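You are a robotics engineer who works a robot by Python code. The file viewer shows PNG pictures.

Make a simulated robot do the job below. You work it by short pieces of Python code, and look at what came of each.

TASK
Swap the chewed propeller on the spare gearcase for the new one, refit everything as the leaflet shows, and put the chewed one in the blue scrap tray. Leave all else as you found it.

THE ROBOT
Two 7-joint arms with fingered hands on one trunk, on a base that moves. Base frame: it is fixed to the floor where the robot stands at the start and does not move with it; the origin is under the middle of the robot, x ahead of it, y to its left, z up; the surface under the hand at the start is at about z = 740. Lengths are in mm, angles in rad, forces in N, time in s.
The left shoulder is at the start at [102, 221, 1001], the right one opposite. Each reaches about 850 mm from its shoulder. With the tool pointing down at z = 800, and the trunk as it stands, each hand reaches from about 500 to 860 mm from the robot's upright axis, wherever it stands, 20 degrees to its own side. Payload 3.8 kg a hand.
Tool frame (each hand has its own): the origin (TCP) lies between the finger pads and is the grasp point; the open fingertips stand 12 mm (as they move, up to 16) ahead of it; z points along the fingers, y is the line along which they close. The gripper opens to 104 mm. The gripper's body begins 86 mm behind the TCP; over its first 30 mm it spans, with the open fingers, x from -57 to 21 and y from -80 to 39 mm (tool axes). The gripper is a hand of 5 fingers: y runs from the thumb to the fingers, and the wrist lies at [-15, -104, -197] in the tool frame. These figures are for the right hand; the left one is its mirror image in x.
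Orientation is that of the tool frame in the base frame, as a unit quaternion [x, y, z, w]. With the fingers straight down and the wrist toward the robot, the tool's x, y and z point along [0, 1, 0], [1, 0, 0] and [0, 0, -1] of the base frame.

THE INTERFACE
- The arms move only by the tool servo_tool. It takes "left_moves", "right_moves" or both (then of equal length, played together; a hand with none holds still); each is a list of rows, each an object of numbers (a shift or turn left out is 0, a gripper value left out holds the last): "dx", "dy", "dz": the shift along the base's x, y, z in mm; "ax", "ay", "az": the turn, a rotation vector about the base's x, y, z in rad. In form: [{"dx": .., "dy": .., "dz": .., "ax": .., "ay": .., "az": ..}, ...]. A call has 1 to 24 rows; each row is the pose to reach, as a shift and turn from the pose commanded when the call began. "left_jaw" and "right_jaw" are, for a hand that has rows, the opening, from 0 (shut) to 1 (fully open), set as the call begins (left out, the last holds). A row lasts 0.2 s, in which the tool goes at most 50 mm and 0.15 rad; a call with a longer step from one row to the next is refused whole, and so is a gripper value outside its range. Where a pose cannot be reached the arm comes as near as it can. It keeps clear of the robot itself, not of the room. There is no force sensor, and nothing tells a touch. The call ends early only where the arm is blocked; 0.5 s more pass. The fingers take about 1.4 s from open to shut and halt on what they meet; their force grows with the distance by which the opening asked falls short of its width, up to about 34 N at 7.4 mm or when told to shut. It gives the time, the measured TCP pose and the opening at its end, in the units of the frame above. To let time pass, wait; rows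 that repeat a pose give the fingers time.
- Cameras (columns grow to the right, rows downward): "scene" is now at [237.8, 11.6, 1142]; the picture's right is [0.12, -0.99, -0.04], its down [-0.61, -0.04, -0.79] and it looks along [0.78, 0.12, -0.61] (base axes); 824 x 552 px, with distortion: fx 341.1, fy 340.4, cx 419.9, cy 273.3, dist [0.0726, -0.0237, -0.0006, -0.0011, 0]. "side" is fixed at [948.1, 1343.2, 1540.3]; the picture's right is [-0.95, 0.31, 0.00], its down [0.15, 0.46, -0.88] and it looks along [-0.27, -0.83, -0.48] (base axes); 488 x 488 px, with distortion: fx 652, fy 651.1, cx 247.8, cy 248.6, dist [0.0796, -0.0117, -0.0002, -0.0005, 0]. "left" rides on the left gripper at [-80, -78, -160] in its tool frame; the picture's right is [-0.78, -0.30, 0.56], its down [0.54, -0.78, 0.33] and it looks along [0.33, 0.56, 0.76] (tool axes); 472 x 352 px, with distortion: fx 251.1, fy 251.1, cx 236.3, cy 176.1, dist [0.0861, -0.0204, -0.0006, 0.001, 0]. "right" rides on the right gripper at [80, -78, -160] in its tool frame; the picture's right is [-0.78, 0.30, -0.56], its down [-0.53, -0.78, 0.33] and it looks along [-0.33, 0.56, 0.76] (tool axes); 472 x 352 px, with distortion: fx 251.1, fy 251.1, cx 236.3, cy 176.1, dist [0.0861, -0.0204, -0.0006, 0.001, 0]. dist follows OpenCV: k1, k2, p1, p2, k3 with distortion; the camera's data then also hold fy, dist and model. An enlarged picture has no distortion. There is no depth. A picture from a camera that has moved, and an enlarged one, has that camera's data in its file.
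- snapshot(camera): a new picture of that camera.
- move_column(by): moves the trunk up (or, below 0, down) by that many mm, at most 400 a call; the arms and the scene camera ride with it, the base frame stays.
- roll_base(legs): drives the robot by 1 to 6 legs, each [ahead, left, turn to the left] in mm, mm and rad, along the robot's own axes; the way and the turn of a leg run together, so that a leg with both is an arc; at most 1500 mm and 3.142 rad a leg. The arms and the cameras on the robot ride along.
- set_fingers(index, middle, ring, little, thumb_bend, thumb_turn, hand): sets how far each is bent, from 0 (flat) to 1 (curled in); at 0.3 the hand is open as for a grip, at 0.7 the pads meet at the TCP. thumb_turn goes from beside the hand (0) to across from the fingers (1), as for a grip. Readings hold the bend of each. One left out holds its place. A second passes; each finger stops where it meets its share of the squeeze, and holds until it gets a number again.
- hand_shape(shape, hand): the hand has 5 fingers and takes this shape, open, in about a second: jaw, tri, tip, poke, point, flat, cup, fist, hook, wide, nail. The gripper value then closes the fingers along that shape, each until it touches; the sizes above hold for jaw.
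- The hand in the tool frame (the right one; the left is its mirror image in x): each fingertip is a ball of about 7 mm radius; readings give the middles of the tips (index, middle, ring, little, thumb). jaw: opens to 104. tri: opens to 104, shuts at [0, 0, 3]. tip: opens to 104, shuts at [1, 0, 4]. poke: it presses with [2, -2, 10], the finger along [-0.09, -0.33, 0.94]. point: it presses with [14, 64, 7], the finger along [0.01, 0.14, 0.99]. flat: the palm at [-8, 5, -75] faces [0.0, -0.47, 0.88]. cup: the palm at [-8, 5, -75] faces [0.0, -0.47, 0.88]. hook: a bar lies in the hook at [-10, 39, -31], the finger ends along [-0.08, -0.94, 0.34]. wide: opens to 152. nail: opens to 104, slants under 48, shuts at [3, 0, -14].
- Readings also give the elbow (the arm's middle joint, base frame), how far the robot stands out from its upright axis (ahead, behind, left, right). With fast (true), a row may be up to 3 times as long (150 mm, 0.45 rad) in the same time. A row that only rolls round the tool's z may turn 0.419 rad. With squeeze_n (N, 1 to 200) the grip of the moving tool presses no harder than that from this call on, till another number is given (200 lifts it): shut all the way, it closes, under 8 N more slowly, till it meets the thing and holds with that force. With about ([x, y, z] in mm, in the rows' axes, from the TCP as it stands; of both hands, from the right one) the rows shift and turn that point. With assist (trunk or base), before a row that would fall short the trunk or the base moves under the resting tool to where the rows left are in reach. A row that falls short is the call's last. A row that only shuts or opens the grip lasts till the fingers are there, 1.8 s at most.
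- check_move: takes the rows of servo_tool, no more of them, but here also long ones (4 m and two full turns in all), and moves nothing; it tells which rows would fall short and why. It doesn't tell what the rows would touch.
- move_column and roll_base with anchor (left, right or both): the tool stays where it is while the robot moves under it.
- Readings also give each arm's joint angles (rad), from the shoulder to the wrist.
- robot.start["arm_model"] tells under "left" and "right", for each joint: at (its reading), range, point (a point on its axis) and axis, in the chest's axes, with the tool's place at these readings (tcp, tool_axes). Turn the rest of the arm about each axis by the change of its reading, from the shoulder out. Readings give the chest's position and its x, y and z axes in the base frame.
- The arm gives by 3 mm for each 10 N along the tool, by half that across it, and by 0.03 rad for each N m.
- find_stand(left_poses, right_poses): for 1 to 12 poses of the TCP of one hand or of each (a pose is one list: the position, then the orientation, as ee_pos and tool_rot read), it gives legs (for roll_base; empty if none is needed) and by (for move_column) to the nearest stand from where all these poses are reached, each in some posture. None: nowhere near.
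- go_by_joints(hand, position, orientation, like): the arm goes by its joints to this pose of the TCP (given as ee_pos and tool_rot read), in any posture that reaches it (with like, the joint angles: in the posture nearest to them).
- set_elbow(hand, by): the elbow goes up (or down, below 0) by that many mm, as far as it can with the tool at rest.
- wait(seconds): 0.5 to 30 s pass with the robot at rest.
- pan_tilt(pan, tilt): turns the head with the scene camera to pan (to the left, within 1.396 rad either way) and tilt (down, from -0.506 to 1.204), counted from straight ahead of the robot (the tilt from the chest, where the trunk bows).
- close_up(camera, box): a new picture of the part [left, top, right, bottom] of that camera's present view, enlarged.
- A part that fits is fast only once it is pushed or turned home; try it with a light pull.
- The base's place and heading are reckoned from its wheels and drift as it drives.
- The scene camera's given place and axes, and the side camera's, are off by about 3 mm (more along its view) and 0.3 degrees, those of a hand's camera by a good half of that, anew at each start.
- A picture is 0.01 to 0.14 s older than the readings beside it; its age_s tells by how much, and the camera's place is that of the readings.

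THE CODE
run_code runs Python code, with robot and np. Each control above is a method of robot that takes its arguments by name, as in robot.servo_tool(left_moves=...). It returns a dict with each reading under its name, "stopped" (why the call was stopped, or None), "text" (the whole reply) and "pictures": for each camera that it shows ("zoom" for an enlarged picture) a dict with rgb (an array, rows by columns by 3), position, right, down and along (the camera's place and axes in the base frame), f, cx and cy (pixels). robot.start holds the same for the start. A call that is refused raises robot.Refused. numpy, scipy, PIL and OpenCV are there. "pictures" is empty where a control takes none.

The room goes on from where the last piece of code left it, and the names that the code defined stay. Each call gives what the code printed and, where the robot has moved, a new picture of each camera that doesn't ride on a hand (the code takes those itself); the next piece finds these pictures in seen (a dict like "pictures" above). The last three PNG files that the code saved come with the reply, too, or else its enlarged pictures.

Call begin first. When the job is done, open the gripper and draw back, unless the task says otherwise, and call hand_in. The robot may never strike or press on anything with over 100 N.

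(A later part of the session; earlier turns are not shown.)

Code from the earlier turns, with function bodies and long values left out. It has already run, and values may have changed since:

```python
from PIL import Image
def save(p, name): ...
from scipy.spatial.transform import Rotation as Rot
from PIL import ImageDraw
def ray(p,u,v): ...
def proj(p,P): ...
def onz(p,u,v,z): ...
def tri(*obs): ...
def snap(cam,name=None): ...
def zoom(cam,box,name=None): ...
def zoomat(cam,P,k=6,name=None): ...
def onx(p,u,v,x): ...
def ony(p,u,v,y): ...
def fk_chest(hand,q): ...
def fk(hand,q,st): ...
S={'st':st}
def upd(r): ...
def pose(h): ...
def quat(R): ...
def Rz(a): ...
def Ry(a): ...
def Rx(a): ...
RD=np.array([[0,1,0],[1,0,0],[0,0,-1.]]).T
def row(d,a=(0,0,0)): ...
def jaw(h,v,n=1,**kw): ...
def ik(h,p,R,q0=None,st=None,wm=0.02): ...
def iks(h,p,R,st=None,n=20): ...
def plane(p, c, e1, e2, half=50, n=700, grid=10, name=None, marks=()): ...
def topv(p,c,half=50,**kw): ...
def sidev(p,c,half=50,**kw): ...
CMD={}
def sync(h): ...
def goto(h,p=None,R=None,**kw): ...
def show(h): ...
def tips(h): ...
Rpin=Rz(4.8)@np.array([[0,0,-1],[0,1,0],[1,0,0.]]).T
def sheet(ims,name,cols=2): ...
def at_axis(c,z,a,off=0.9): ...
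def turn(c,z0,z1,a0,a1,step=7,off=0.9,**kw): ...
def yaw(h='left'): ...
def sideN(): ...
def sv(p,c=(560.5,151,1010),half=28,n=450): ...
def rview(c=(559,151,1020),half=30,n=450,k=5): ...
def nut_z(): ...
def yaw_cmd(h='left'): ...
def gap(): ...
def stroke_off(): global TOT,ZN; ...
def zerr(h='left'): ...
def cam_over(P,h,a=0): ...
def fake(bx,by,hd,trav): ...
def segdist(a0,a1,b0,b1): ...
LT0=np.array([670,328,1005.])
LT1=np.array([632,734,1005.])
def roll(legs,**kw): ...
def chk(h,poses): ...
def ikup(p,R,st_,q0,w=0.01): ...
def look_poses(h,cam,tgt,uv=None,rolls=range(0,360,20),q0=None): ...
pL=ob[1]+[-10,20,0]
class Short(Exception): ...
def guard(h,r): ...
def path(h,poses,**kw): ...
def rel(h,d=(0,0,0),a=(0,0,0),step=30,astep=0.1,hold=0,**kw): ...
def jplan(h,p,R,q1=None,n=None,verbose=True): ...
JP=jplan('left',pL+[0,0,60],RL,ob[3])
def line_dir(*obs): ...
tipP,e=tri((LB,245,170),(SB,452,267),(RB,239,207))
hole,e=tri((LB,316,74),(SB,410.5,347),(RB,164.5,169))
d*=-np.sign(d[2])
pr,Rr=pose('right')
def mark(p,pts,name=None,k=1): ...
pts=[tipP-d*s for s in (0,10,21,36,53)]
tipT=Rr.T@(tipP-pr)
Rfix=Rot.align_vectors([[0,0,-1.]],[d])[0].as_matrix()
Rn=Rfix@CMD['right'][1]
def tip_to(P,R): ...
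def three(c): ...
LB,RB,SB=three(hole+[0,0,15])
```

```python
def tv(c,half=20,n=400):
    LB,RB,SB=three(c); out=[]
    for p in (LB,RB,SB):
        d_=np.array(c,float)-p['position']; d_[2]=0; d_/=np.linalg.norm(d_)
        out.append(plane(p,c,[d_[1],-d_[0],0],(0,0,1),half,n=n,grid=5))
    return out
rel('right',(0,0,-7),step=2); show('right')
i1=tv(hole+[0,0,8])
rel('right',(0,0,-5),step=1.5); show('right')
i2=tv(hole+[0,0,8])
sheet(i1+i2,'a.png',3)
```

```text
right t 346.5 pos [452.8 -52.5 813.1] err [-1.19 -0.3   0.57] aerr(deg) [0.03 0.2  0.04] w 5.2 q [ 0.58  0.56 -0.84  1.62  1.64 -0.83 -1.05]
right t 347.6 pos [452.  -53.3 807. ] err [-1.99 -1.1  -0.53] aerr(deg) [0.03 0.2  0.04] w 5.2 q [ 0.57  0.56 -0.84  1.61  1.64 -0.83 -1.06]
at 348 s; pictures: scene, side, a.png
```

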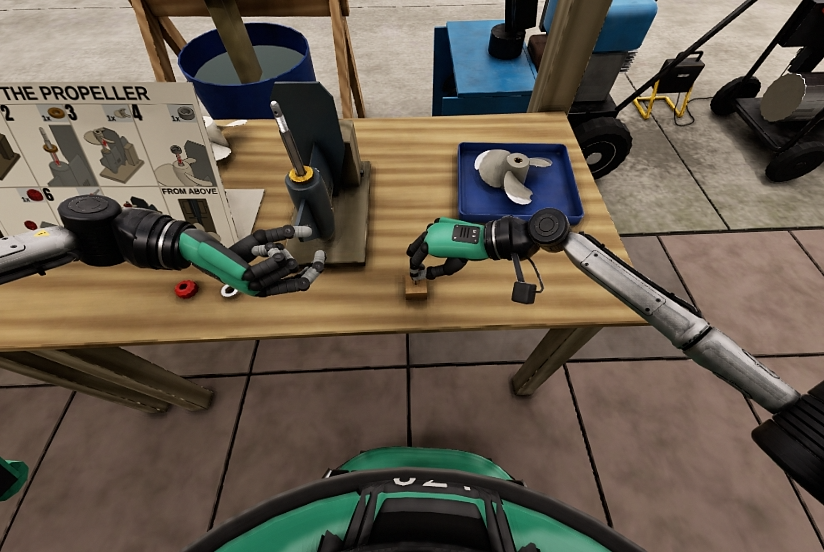

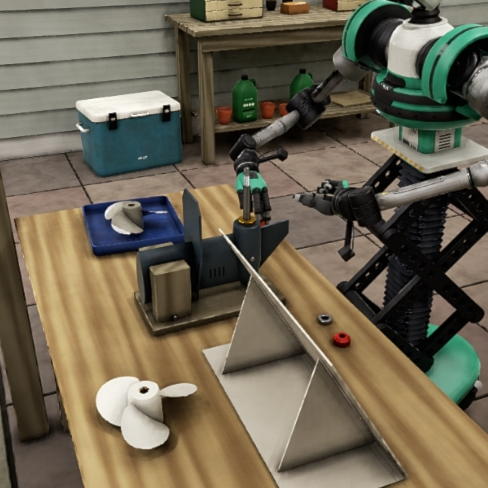

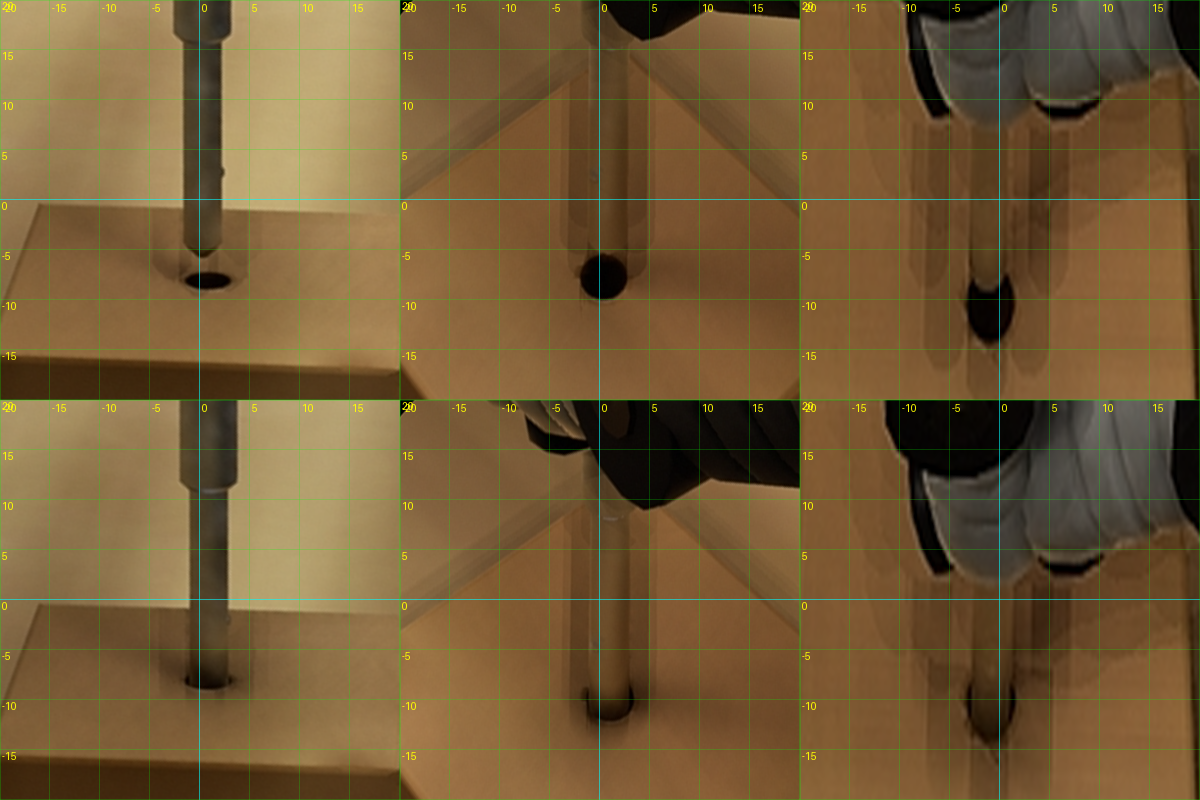

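```python
def lv(c,half=40,n=400,k=4):
    p=zoomat('left',c,k); d_=np.array(c,float)-p['position']; d_[2]=0; d_/=np.linalg.norm(d_)
    return plane(p,c,[d_[1],-d_[0],0],(0,0,1),half,n=n,grid=5)
def scv(c,half=40,n=400):
    return topv(zoomat('scene',c,6),c,half,n=n,grid=5)
rel('right',(0,0,-19.5),step=1.5); show('right')
c=hole+[0,0,10]
ims=[lv(c)]; ims2=[scv(hole)]
print(S['st']['right_bend'],S['st']['right_fingertips'])
for tb in (0.66,0.58):
    r=upd(robot.set_fingers(hand='right',thumb_bend=tb)); print(r['right_bend'],r['right_fingertips'])
    ims.append(lv(c)); ims2.append(scv(hole))
sheet(ims+ims2,'a.png',3)
zoomat('right',hole+[0,0,15],3,'b.png')
```

```text
right t 350.6 pos [453.6 -52.9 788. ] err [-0.39 -0.7  -0.03] aerr(deg) [0.03 0.2  0.04] w 5.2 q [ 0.55  0.54 -0.84  1.56  1.66 -0.83 -1.12]
[0.7, 0.72, 1.0, 1.0, 0.71, 0.99] [[9.9, 7.2, 3.3], [-11.1, 2.8, 0.1], [-24.9, -4.4, -64.8], [-36.8, -4.8, -69.9], [8.6, 1.7, -1.6]]
[0.69, 0.72, 1.0, 1.0, 0.66, 0.98] [[10.8, 8.4, 2.9], [-11.5, 3.7, 0.5], [-24.9, -4.4, -64.8], [-36.1, -5.3, -70.5], [6.5, -4.6, -2.2]]
[0.7, 0.72, 1.0, 1.0, 0.57, 1.0] [[10.8, 8.4, 2.9], [-11.5, 3.7, 0.5], [-24.9, -4.4, -64.8], [-36.1, -5.3, -70.5], [1.9, -25.0, 3.0]]
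at 353 s; pictures: scene, side, a.png, b.png
```

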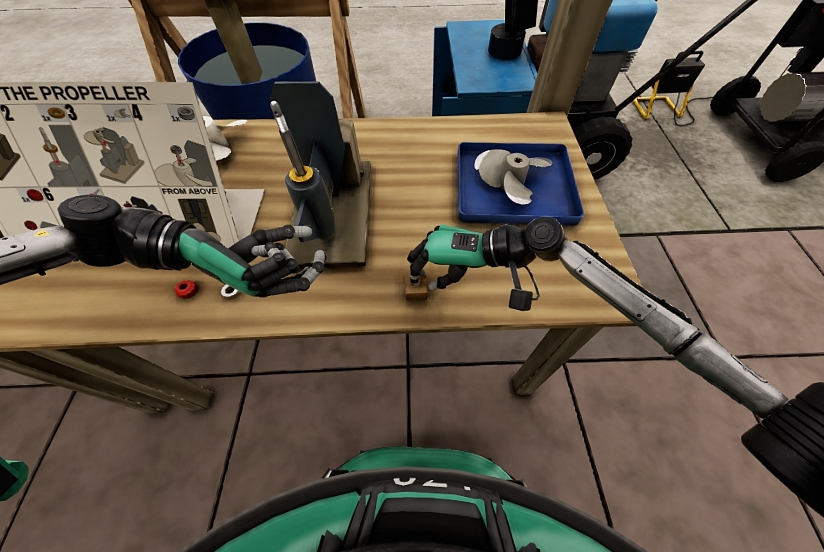

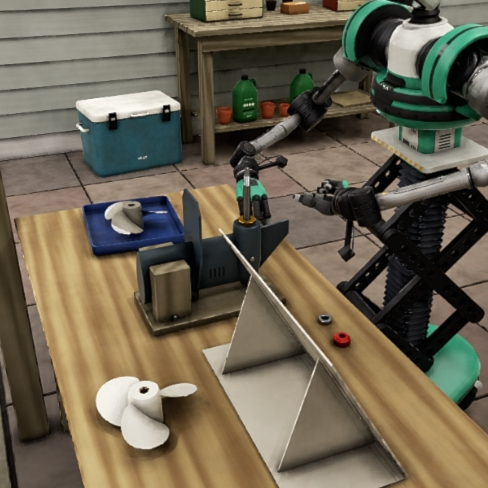

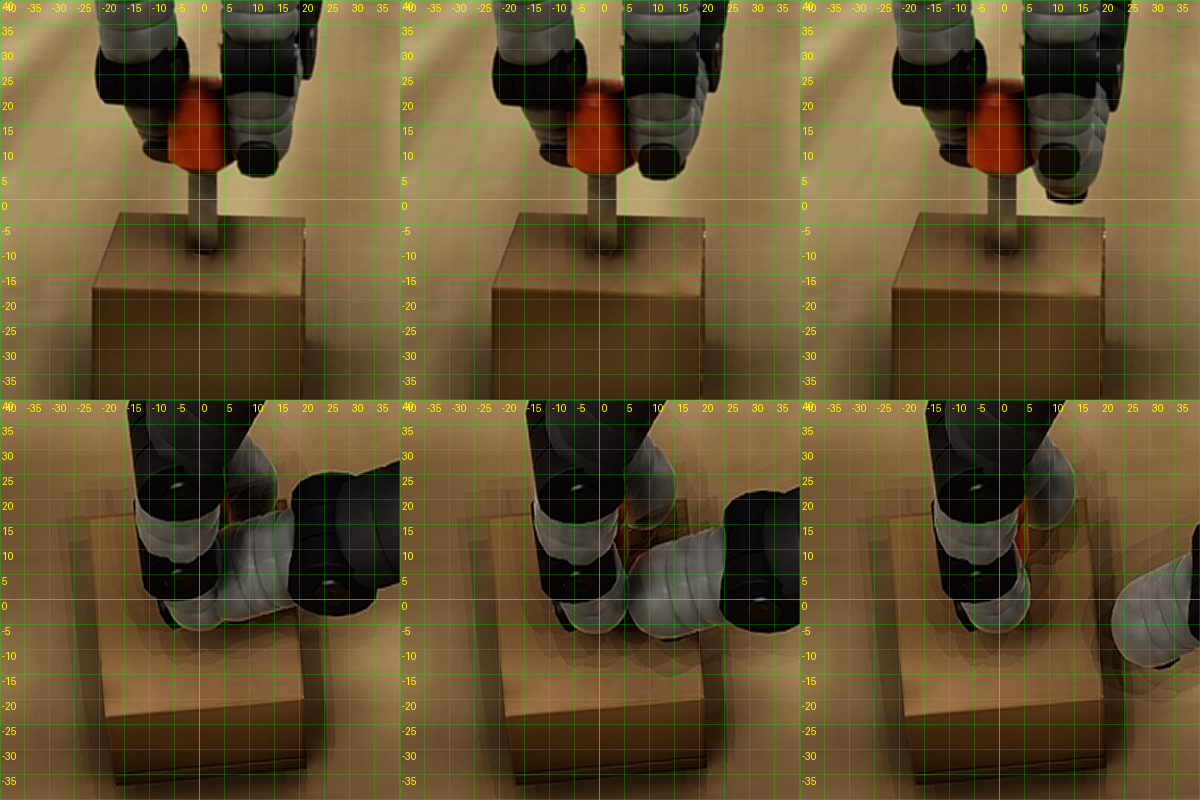

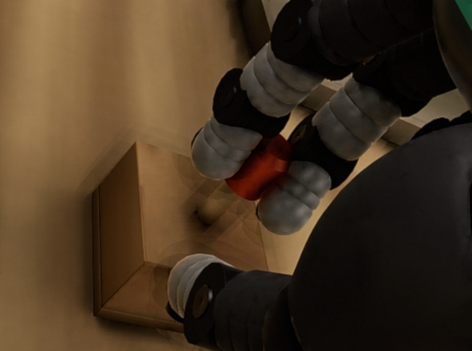

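```python
yh=CMD['right'][1][:,1].copy(); yh[2]=0; yh/=np.linalg.norm(yh)
ims=[];ims2=[]
for b in (0.67,0.64,0.61):
    r=upd(robot.set_fingers(hand='right',index=b)); print(r['right_bend'],r['right_fingertips'])
    ims.append(lv(c)); ims2.append(scv(hole))
    rel('right',-1.6*yh)
sheet(ims+ims2,'a.png',3)
zoomat('right',hole+[0,0,15],3,'b.png')
```

```text
[0.7, 0.72, 1.0, 1.0, 0.57, 1.0] [[11.3, 7.6, 3.0], [-11.1, 3.3, 0.0], [-24.9, -4.4, -64.8], [-36.1, -5.3, -70.5], [1.9, -25.0, 3.0]]
[0.62, 0.73, 1.0, 1.0, 0.57, 1.0] [[6.1, 15.9, 4.2], [-10.8, -0.6, -1.4], [-24.9, -4.4, -64.8], [-36.1, -5.3, -70.5], [1.9, -25.0, 3.0]]
[0.61, 0.73, 1.0, 1.0, 0.57, 1.0] [[6.3, 19.1, 5.6], [-10.9, 1.0, -1.1], [-24.9, -4.4, -64.8], [-36.1, -5.3, -70.5], [1.9, -25.0, 3.0]]
at 360 s; pictures: scene, side, a.png, b.png
```

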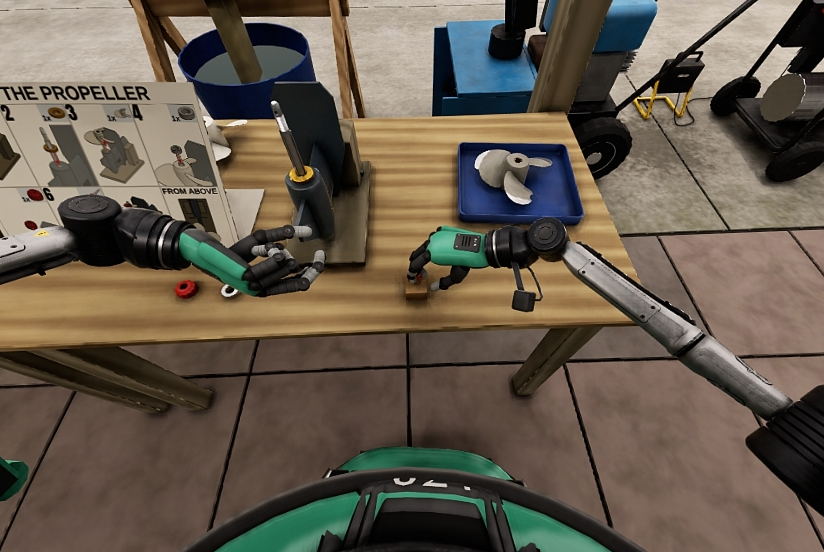

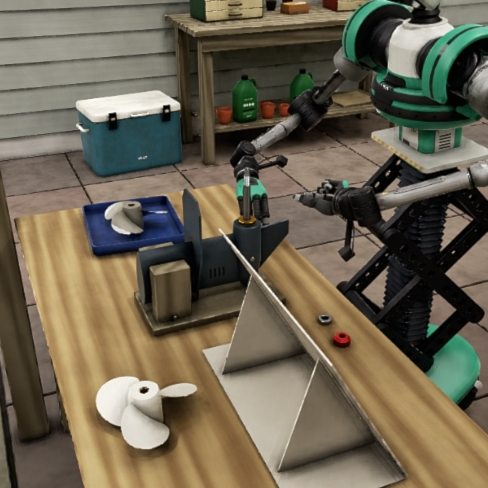

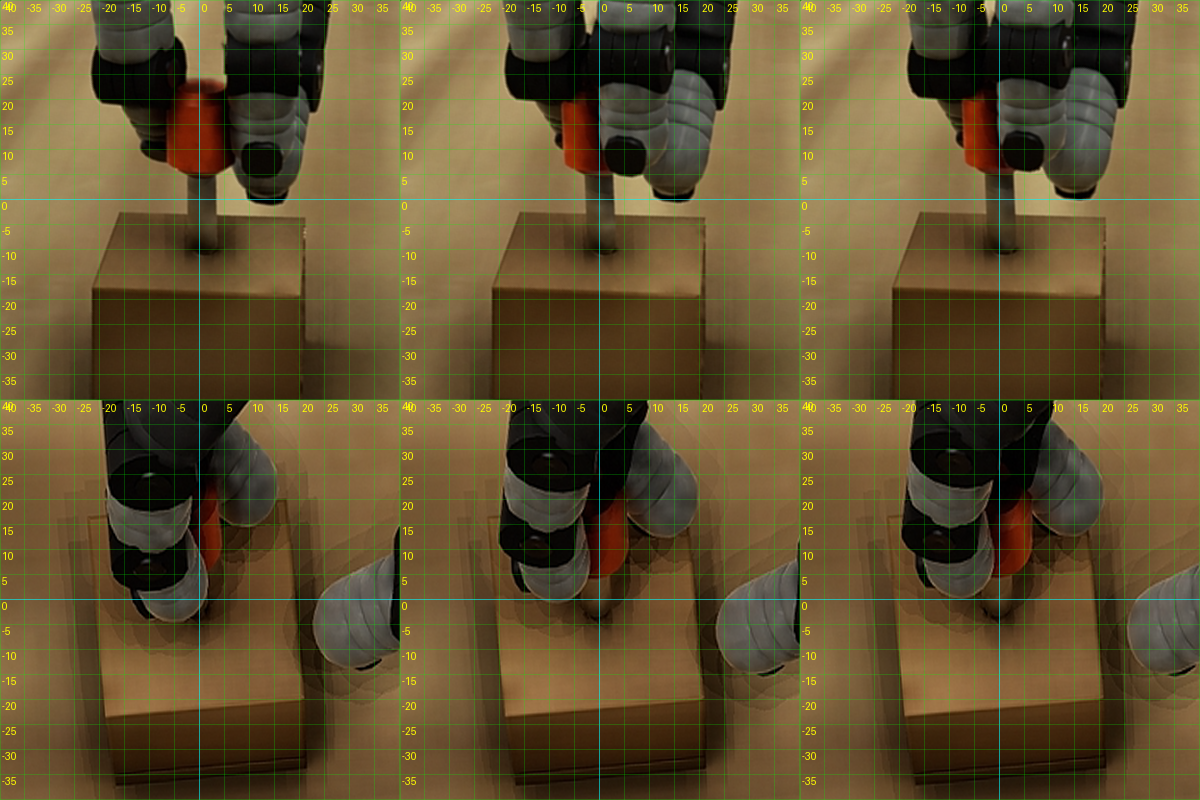

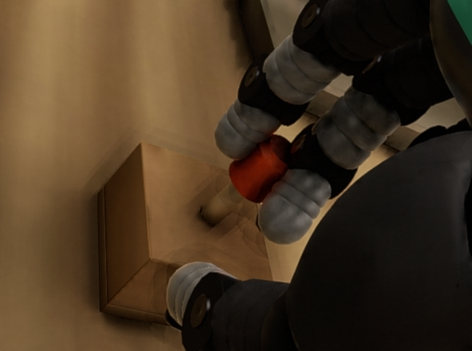

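```python
r=upd(robot.set_fingers(hand='right',index=0.48))
xh=CMD['right'][1][:,0].copy(); xh[2]=0; xh/=np.linalg.norm(xh)
rel('right',-6*xh,step=2)
i1=lv(c)
r=upd(robot.set_fingers(hand='right',middle=0.48,thumb_bend=0.5)); print(r['right_fingertips'])
i2=lv(c)
rel('right',(0,0,45),step=6)
i3=lv(c)
sheet([i1,i2,i3],'a.png',3)
```

```text
[[5.3, 36.6, 3.3], [-10.3, 29.5, 4.4], [-24.9, -4.4, -64.8], [-36.1, -5.3, -70.5], [0.4, -33.7, 3.1]]
at 365 s; pictures: scene, side, a.png
```

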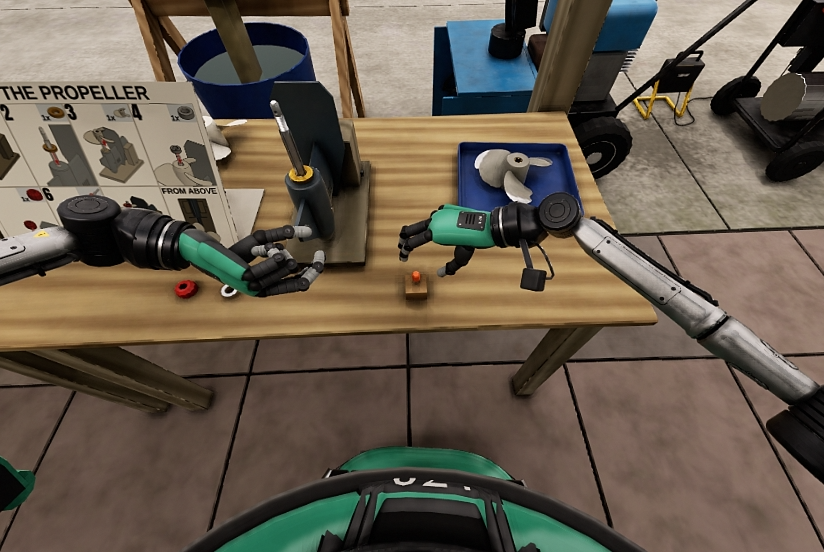

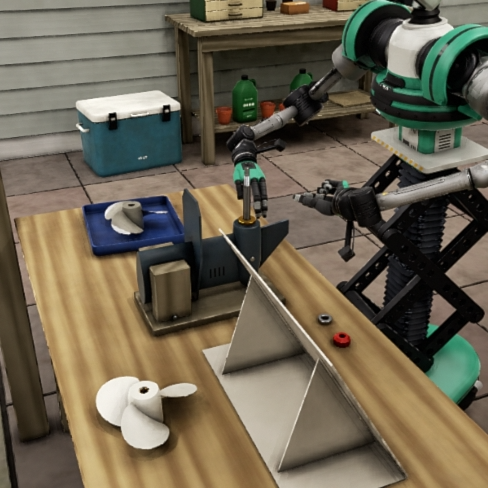

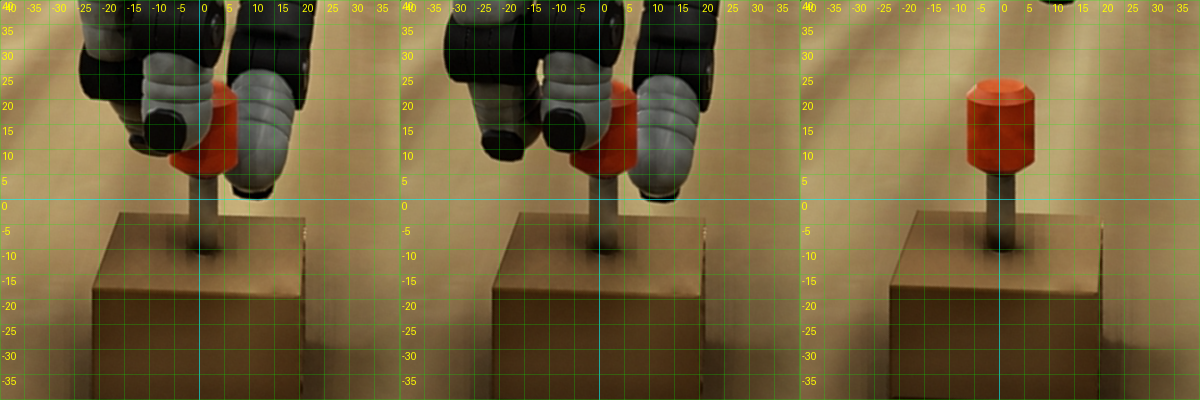

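```python
upd(robot.hand_shape(shape='tri',hand='right')); jaw('right',0.3)
goto('right',(470,-110,950),step=25)
JR=jplan('right',(490,-190,1080),Rpin)
path('right',JR); show('right')
goto('left',pL+[0,0,70],step=25)
JP=jplan('left',(560,170,1190),Rz(-20)@RD,[1.8,0.9,-1.3,1.7,1.4,-1.5,0.4])
```

```text
[ 0.73  0.76 -0.71  1.82  1.76 -1.   -0.82] [ 0.39  1.29 -0.63  2.44 -0.4  -0.27 -0.02]
tcp [ 482. -124.  939.] cam [ 372. -236. 1055.] wrist [ 455. -295. 1082.] elb [ 195. -489. 1024.]
tcp [ 515. -168.  925.] cam [ 367. -239. 1030.] wrist [ 432. -304. 1082.] elb [ 177. -507. 1032.]
tcp [ 540. -207.  936.] cam [ 364. -247. 1010.] wrist [ 407. -310. 1083.] elb [ 160. -523. 1042.]
tcp [ 553. -231.  967.] cam [ 362. -258.  998.] wrist [ 382. -313. 1086.] elb [ 143. -538. 1054.]
tcp [ 550. -235. 1009.] cam [ 358. -269.  993.] wrist [ 356. -314. 1088.] elb [ 127. -551. 1069.]
tcp [ 528. -220. 1050.] cam [ 350. -277.  995.] wrist [ 329. -313. 1091.] elb [ 114. -562. 1086.]
tcp [ 490. -190. 1080.] cam [ 337. -281. 1000.] wrist [ 302. -311. 1095.] elb [ 101. -571. 1105.]
tcp [ 490. -190. 1080.] cam [ 337. -281. 1000.] wrist [ 302. -311. 1095.] elb [ 101. -571. 1105.]
right t 374.0 pos [ 490.  -190.4 1080.1] err [ 0.  -0.4  0.1] aerr(deg) [0.15 0.25 0.06] w 29.0 q [ 0.18  1.18 -0.4   2.44  0.01 -0.23 -0.49]
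[ 0.56  1.53 -0.81  2.04 -0.35  0.99 -0.46] [ 1.91  1.02 -1.32  1.64  1.55 -1.4   0.3 ]
tcp [ 431.   99. 1017.] cam [403. 288. 976.] wrist [ 373.  307. 1075.] elb [  85.  437. 1167.]
tcp [ 545.  131. 1090.] cam [ 434.  271. 1011.] wrist [ 402.  302. 1107.] elb [ 104.  433. 1155.]
tcp [ 623.  182. 1139.] cam [ 458.  246. 1057.] wrist [ 429.  293. 1147.] elb [ 128.  427. 1151.]
tcp [ 664.  220. 1158.] cam [ 474.  214. 1115.] wrist [ 452.  280. 1194.] elb [ 155.  419. 1157.]
tcp [ 670.  228. 1160.] cam [ 482.  182. 1185.] wrist [ 468.  264. 1249.] elb [ 181.  409. 1174.]
tcp [ 639.  207. 1164.] cam [ 479.  152. 1261.] wrist [ 474.  245. 1310.] elb [ 203.  397. 1200.]
tcp [ 574.  175. 1184.] cam [ 463.  126. 1338.] wrist [ 469.  224. 1376.] elb [ 218.  383. 1235.]
tcp [ 560.  170. 1190.] cam [ 459.  122. 1350.] wrist [ 467.  220. 1387.] elb [ 220.  381. 1241.]
at 375 s; pictures: scene, side
```

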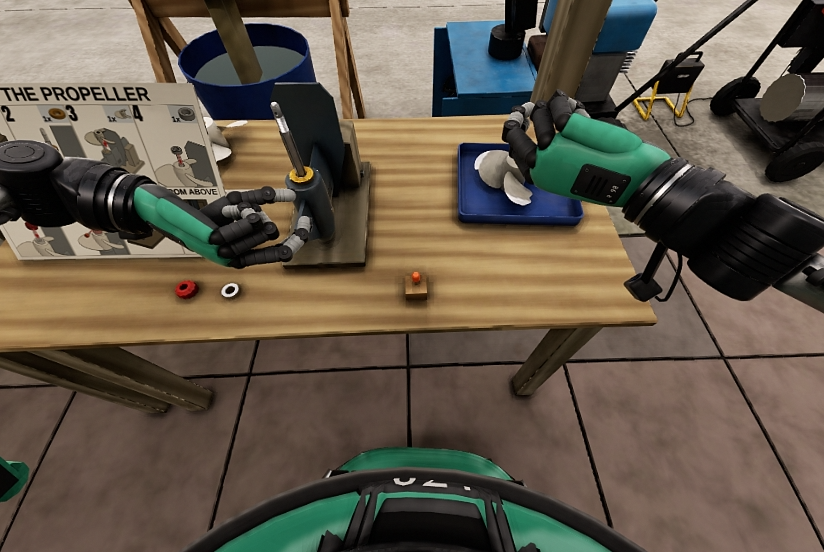

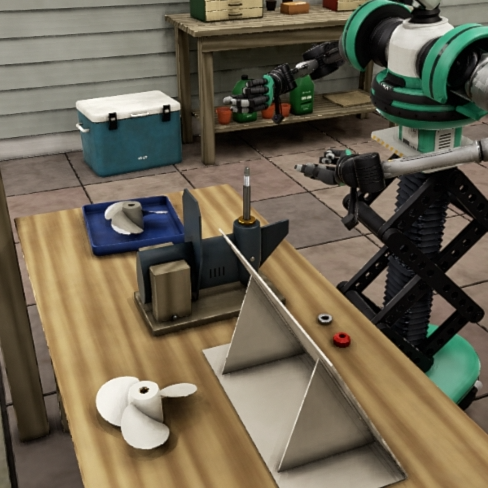

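```python
goto('left',CMD['left'][0]+[10,0,100],step=25); show('left')
JP=jplan('left',(560,170,1200),Rz(-20)@RD,[1.8,0.9,-1.3,1.7,1.4,-1.5,0.4])
dmin=min(np.linalg.norm(p-[559,151,1045]) for p,R in JP); print(dmin)
if dmin>100:
    path('left',JP); show('left')
    upd(robot.pan_tilt(pan=0.9,tilt=0.75))
```

```text
left t 376.8 pos [ 417.6  100.1 1105.3] err [-3.91  1.9   1.2 ] aerr(deg) [0.21 0.44 0.08] w 23.8 q [ 0.69  1.59 -0.66  2.08 -0.31  1.06 -0.22]
[ 0.69  1.59 -0.66  2.08 -0.31  1.06 -0.22] [ 1.94  1.01 -1.33  1.62  1.56 -1.42  0.29]
tcp [ 438.  100. 1121.] cam [ 411.  288. 1075.] wrist [ 380.  310. 1174.] elb [  78.  439. 1190.]
tcp [ 541.  134. 1207.] cam [ 436.  265. 1106.] wrist [ 402.  309. 1195.] elb [  98.  436. 1174.]
tcp [ 616.  190. 1249.] cam [ 458.  237. 1146.] wrist [ 424.  301. 1223.] elb [ 126.  429. 1167.]
tcp [ 660.  227. 1245.] cam [ 472.  207. 1195.] wrist [ 444.  287. 1258.] elb [ 156.  420. 1172.]
tcp [ 664.  226. 1218.] cam [ 478.  176. 1250.] wrist [ 460.  267. 1301.] elb [ 184.  408. 1188.]
tcp [ 624.  197. 1197.] cam [ 473.  145. 1310.] wrist [ 468.  242. 1351.] elb [ 208.  393. 1216.]
tcp [ 560.  170. 1200.] cam [ 459.  122. 1360.] wrist [ 467.  220. 1397.] elb [ 221.  378. 1246.]
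143.846423332586
left t 384.7 pos [ 558.1  169.  1200.8] err [-1.9 -1.   0.8] aerr(deg) [-0.19 -0.13  0.05] w 23.8 q [ 2.13  1.02 -1.56  1.62  1.66 -1.34  0.3 ]
at 386 s; pictures: scene, side
```

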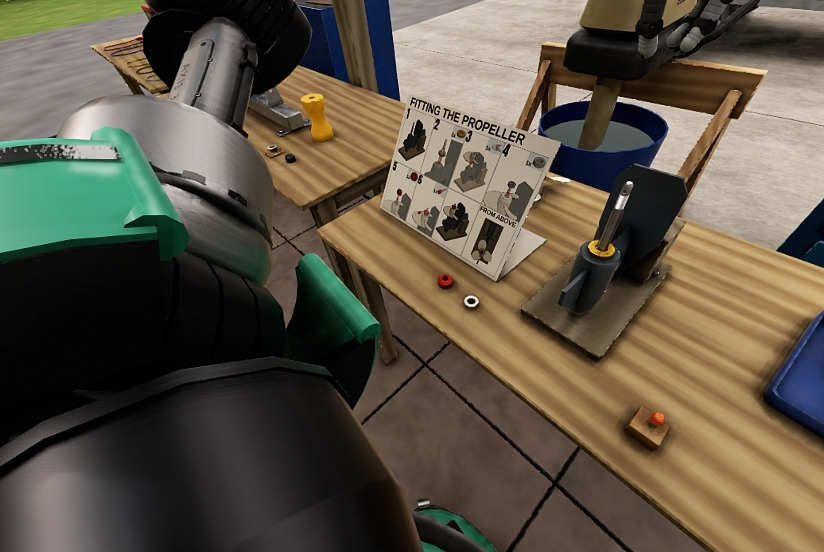

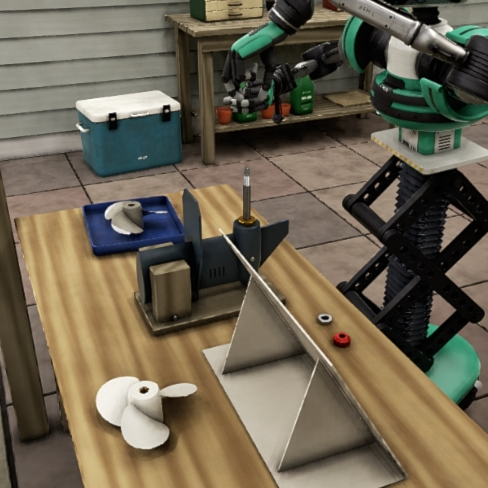

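```python
r=upd(robot.move_column(by=50)); sync('left'); sync('right'); print(r['trunk travel left (down, up)'],r['chest position'],r['chest axes'])
r=roll([[0,490,0]])
upd(robot.pan_tilt(pan=1.39,tilt=0.8)); snap('scene','a.png')
upd(robot.pan_tilt(pan=0.0,tilt=0.9)); snap('scene','b.png')
show('left'); show('right')
```

```text
[-316.0, 140.0] [-1.3, -74.2, 1242.7] [[0.9984, 0.0013, -0.0558], [-0.0013, 1.0, 0.0], [0.0558, 0.0001, 0.9984]]
[15.6, 418.8, -0.004] None
left t 394.8 pos [ 560.3  660.5 1250.8] err [0.  0.1 0. ] aerr(deg) [0. 0. 0.] w 23.8 q [ 1.53  0.86 -0.82  1.57  1.31 -1.62  0.24]
right t 394.8 pos [ 490.9  300.4 1129.9] err [0.  0.1 0.1] aerr(deg) [0. 0. 0.] w 29.0 q [ 0.27  1.19 -0.51  2.4  -0.05 -0.23 -0.41]
at 395 s; pictures: scene, side, a.png, b.png
```

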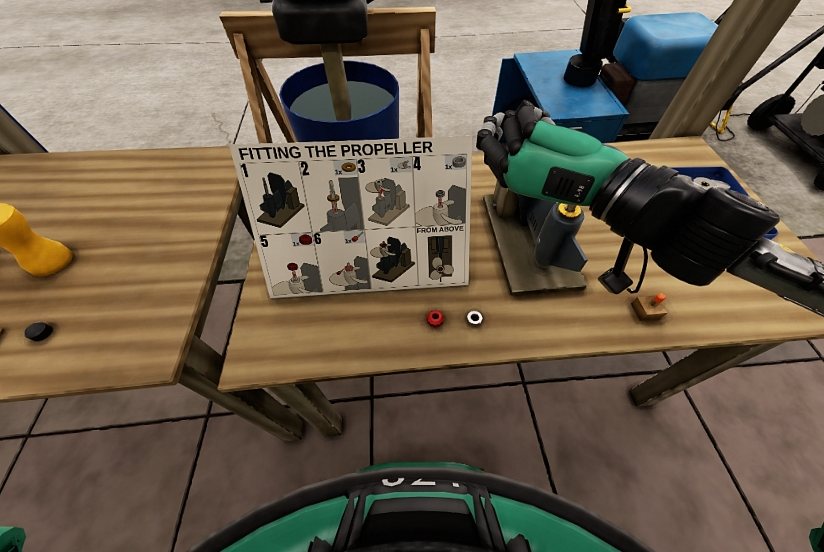

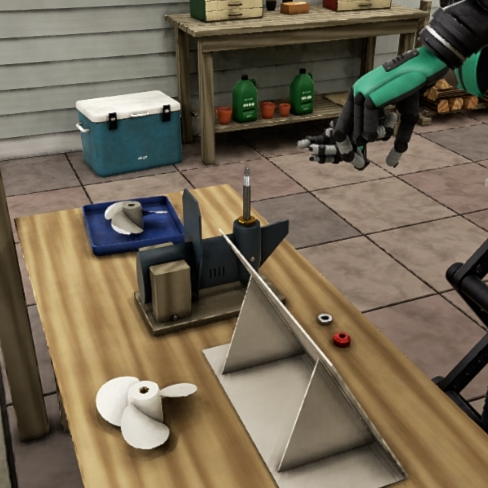

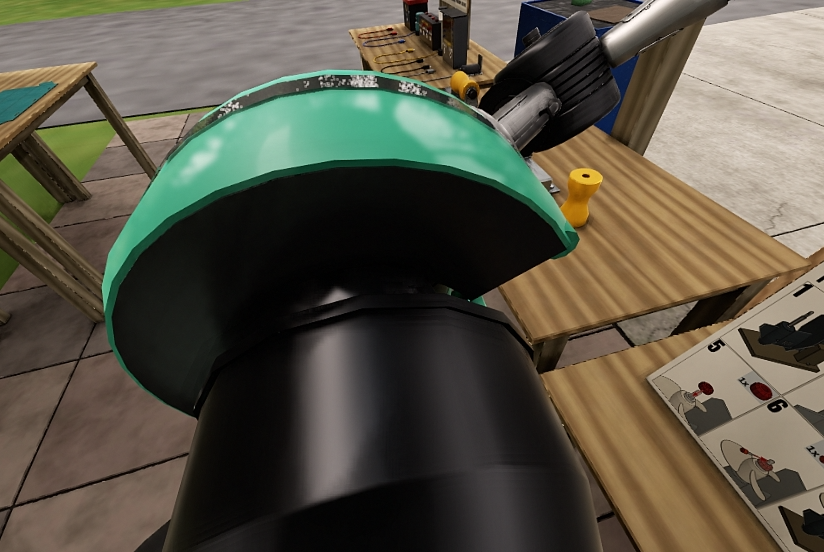

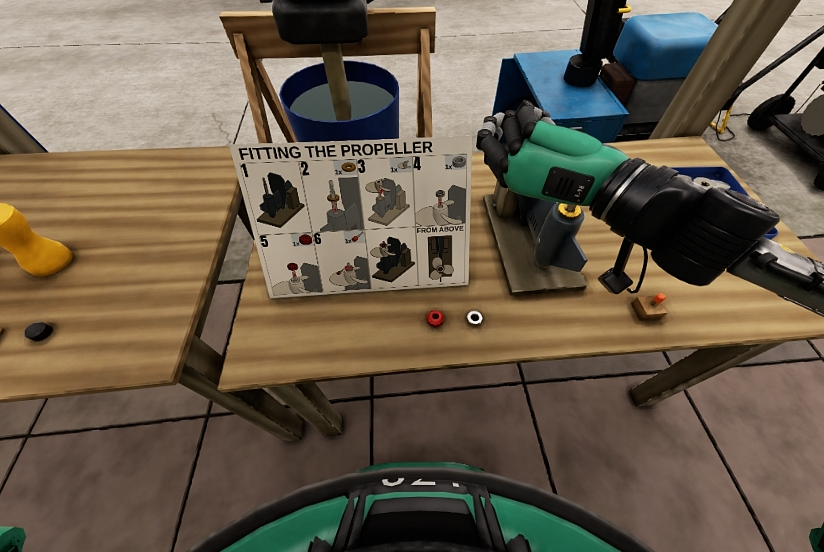

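```python
r=roll([[0,0,-1.045]])
r=roll([[-5,76,0]])
upd(robot.pan_tilt(pan=0.9,tilt=0.7))
show('left'); show('right'); print(r['stands out'], r['chest position'])
st_=S['st']
for a in (-49,):
  for z in (805,900,1000,1100):
    q,e1,m,pts=ikup(np.array([852,487,z]),Rz(a)@RD,st_,np.array([0.6,1.5,-1.4,1.3,1.7,-0.4,0.2]),w=0.005); print(a,z,q,round(e1,1),round(m,2),pts[[1,3,5]].round(0).tolist(),round(segdist(pts[3],pts[5],LT0,LT1)))
```

```text
[11.5, 417.0, -1.051] None
[76.0, 463.0, -1.042] None
left t 400.9 pos [ 562.5  109.7 1250.8] err [-3.7 -1.8  0.9] aerr(deg) [-0.   -0.   -0.11] w 23.8 q [ 1.53  0.86 -0.82  1.57  1.31 -1.62  0.24]
right t 400.9 pos [ 215.   -13.4 1130.1] err [-3.6 -2.8  0. ] aerr(deg) [ 0.07 -0.22 -0.  ] w 29.0 q [ 0.27  1.19 -0.51  2.4  -0.05 -0.23 -0.41]
[608.0, 380.0, 509.0, 561.0] [71.5, 474.8, 1243.5]
-49 805 [-0.23  1.33 -0.17  1.04  2.06 -0.49 -0.71] 0.0 0.8 [[281.0, 550.0, 1243.0], [529.0, 685.0, 1162.0], [795.0, 576.0, 1002.0]] 76
-49 900 [ 0.95  1.7  -1.47  1.27  2.26 -0.47 -0.63] 0.0 0.6 [[281.0, 550.0, 1243.0], [532.0, 702.0, 1251.0], [795.0, 576.0, 1097.0]] 156
-49 1000 [ 0.93  1.84 -1.23  1.38  2.08 -0.67 -0.44] 0.0 0.72 [[281.0, 550.0, 1243.0], [514.0, 724.0, 1284.0], [795.0, 576.0, 1197.0]] 228
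-49 1100 [ 0.89  1.91 -0.96  1.38  2.02 -0.91 -0.36] 0.0 0.65 [[281.0, 550.0, 1243.0], [504.0, 730.0, 1305.0], [795.0, 576.0, 1297.0]] 296
at 401 s; pictures: scene, side
```

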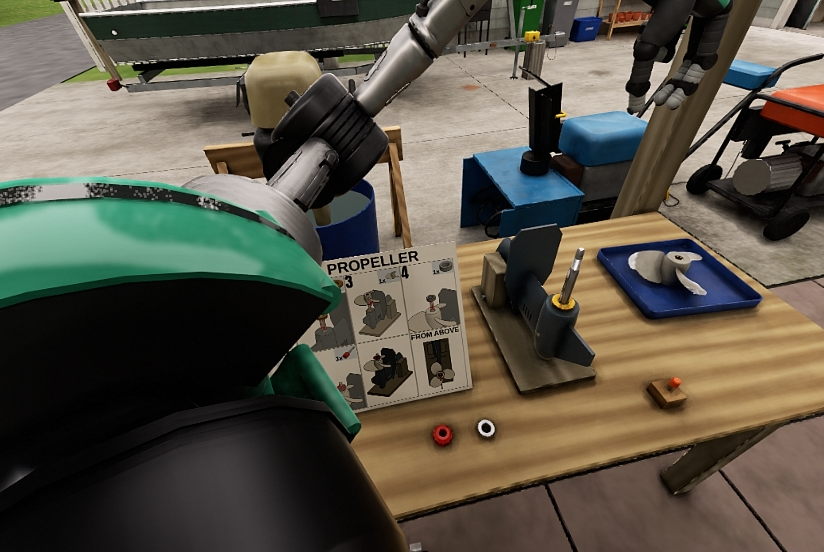

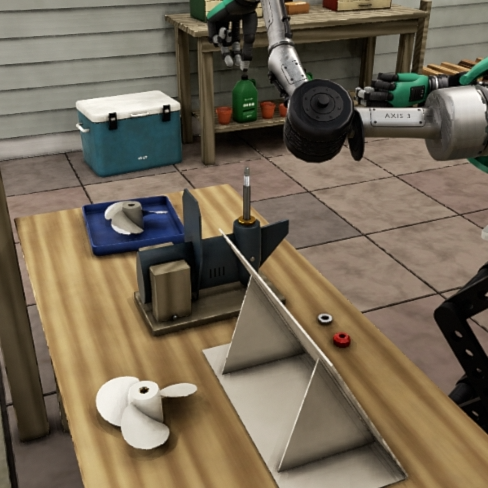

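```python
sync('left'); sync('right')
Rg=Rz(-49)@RD
t=chk('left',[((720,330,1200),Rg),((850,487,1100),Rg),((850,487,950),Rg),((850,487,805),Rg)])
if 'every row' in t:
    goto('left',(720,330,1200),Rg,step=30); goto('left',(850,487,1100),step=30); show('left')
    jaw('left',0.64)
    N1=zoomat('left',[852,487,800],3)
    goto('left',(880,487,1000),step=25); show('left'); print(S['st']['left_elbow'])
    N2=zoomat('left',[852,487,800],2.5)
    sheet([topv(N1,[852,487,811],100,n=600,grid=20),topv(N2,[852,487,811],100,n=600,grid=20)],'a.png')
    snap('left','b.png')
```

```text
every row is in reach
left fingertips at the last pose, as now bent (base frame): [[857.0, 466.0, 800.0], [870.0, 478.0, 800.0], [865.0, 509.0, 860.0], [873.0, 517.0, 866.0], [837.0, 503.0, 800.0]]
left t 405.6 pos [ 850.3  487.3 1099.6] err [ 0.3  0.3 -0.4] aerr(deg) [-0.21 -0.08  0.22] w 23.8 q [ 1.19  1.86 -1.13  1.39  1.87 -1.   -0.31]
left t 408.0 pos [880.2 486.8 999.6] err [ 0.2 -0.2 -0.4] aerr(deg) [-0.07 -0.15  0.11] w 70.9 q [ 1.14  1.73 -1.33  1.21  2.01 -0.78 -0.48]
[527.1, 707.8, 1255.7]
at 408 s; pictures: scene, side, a.png, b.png
```

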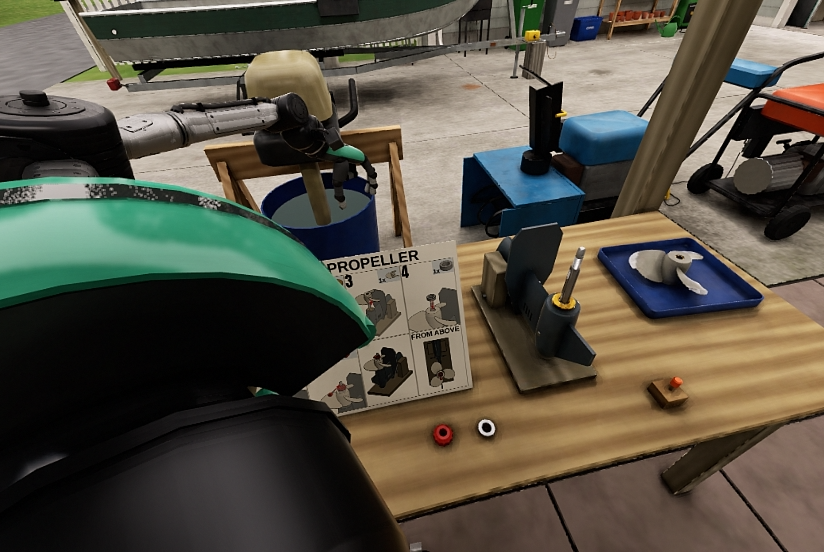

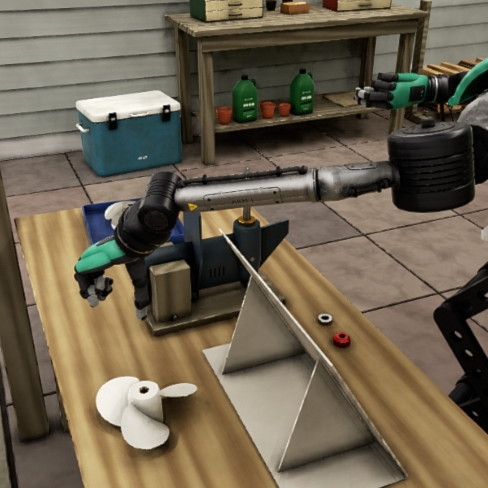

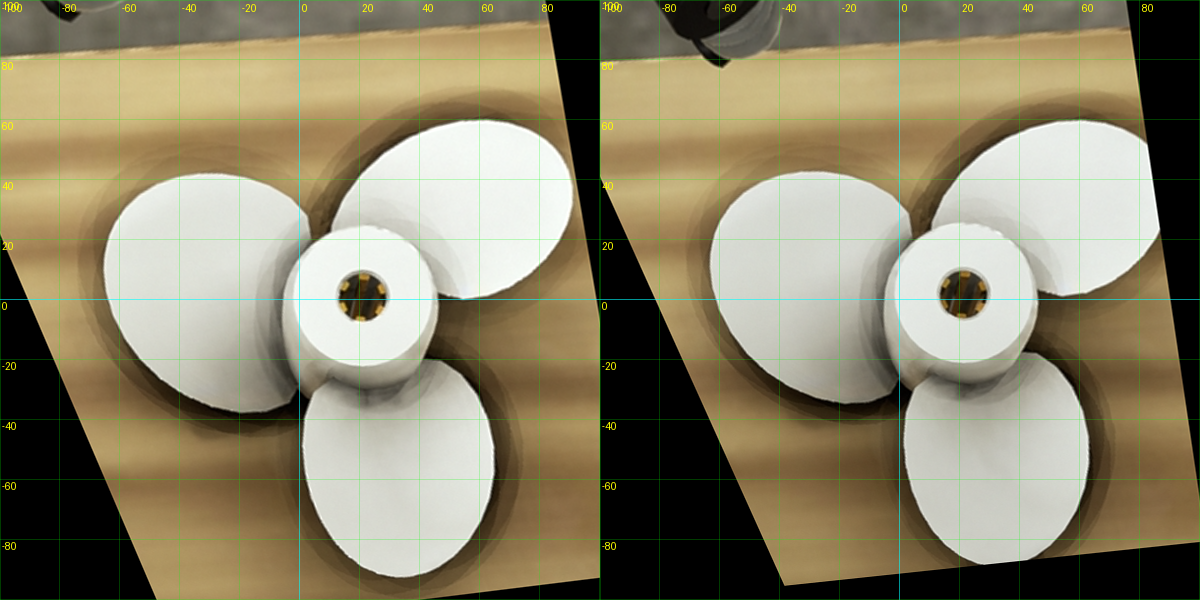

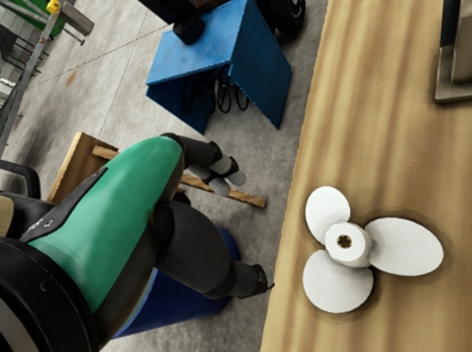

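```python
NC=np.array([853.3,466.0])
def clear():
    st_=S['st']; pts=fk('left',st_['left_joint angles'],st_)[2]; print('elbow',pts[3].round(0),'wrist',pts[5].round(0),'clear',round(segdist(pts[3],pts[5],LT0,LT1)))
goto('left',*at_axis(NC,900,-42,off=0.6),step=20); show('left'); clear()
goto('left',*at_axis(NC,845,-42,off=0.6),step=12); show('left'); clear()
N3=zoomat('left',[*NC,811],3.5)
topv(N3,[*NC,811],45,grid=5,name='a.png')
sd=snap('side'); zoom('side',[60,200,360,488],'b.png')
```

```text
left t 409.7 pos [853.2 466.1 899.1] err [ 0.35 -0.3  -0.9 ] aerr(deg) [-0.15  0.06 -0.1 ] w 70.9 q [ 1.    1.69 -1.47  1.33  1.92 -0.44 -0.19]
elbow [ 534.  698. 1245.] wrist [ 786.  547. 1097.] clear 150
left t 411.2 pos [853.1 466.6 844.1] err [ 0.25  0.2  -0.9 ] aerr(deg) [-0.15  0.06 -0.1 ] w 70.9 q [ 0.94  1.58 -1.54  1.22  2.09 -0.33 -0.35]
elbow [ 544.  678. 1224.] wrist [ 786.  548. 1041.] clear 113
at 411 s; pictures: scene, side, a.png, b.png
```

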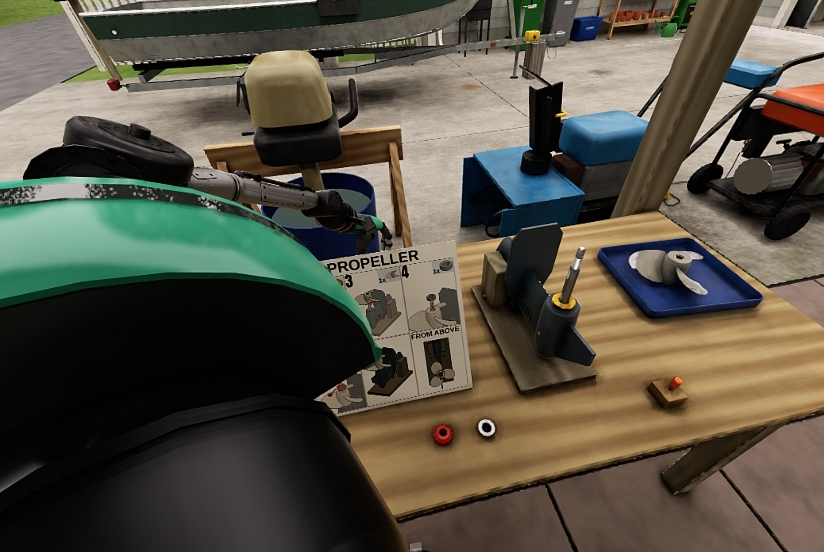

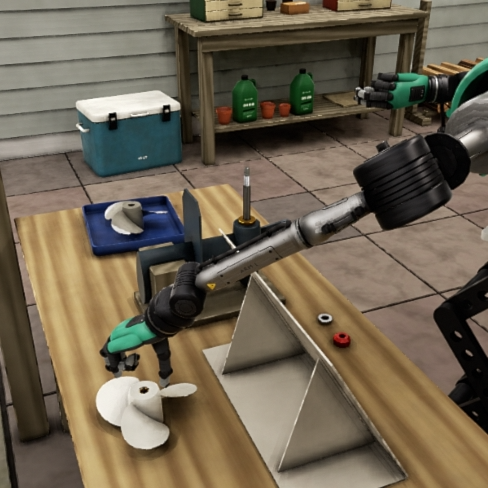

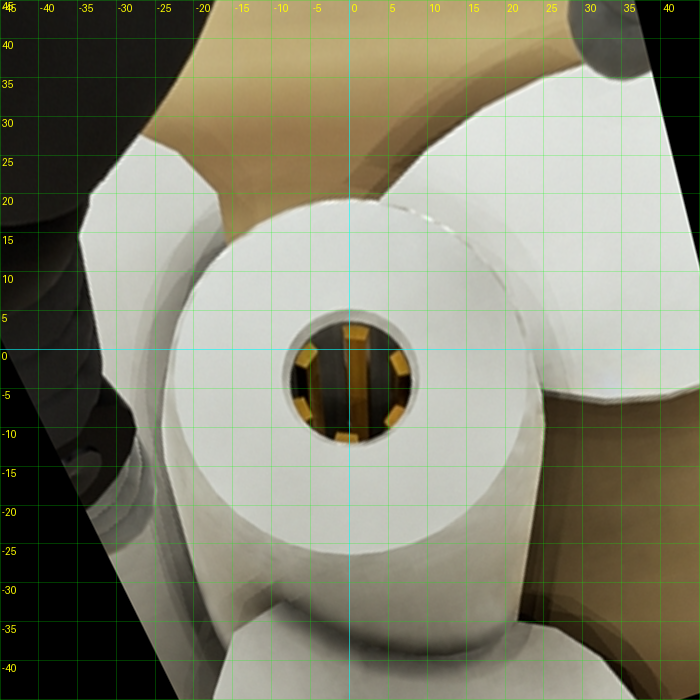

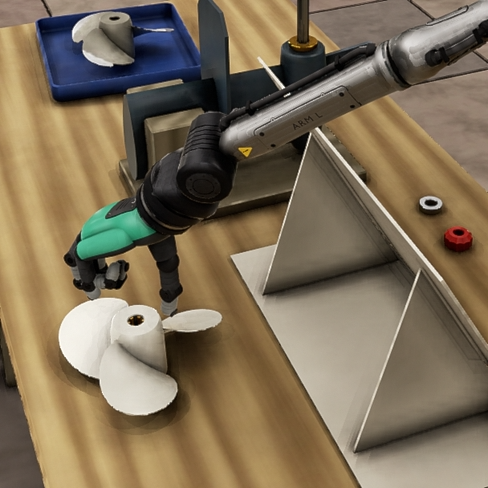

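```python
def back(p,c,r_,u_):  # rectified top-view coords -> pixel
    return proj(p,np.array(c,float)+[u_,-r_,0])[0]
rel('left',(0,0,15),step=15); rel('left',(0,-70,0),step=20); show('left'); clear()
N4=zoomat('left',[*NC,806],3.5)
sheet([topv(N3,[*NC,805],30,n=500,grid=5),topv(N4,[*NC,805],30,n=500,grid=5)],'a.png')
print(N3['position'],N4['position'])
rel('left',(10,130,0),step=20); show('left'); clear()
N5=zoomat('left',[*NC,806],3.5); print(N5['position'])
topv(N5,[*NC,805],30,n=500,grid=5,name='b.png')
```

```text
left t 413.1 pos [852.8 396.2 860.2] err [-0.05 -0.2   0.2 ] aerr(deg) [-0.05  0.1   0.16] w 70.9 q [ 0.99  1.48 -1.45  1.23  1.67 -0.43  0.04]
elbow [ 554.  654. 1210.] wrist [ 786.  477. 1057.] clear 117
[ 740.9  459.5 1004.2] [ 742.4  387.4 1019.2]
left t 415.1 pos [862.8 526.2 860.6] err [-0.05 -0.2   0.6 ] aerr(deg) [-0.05  0.1   0.01] w 70.9 q [ 0.91  1.67 -1.57  1.18  2.48 -0.37 -0.74]
elbow [ 535.  696. 1239.] wrist [ 795.  607. 1057.] clear 131
[ 752.3  518.3 1019. ]
at 415 s; pictures: scene, side, a.png, b.png
```

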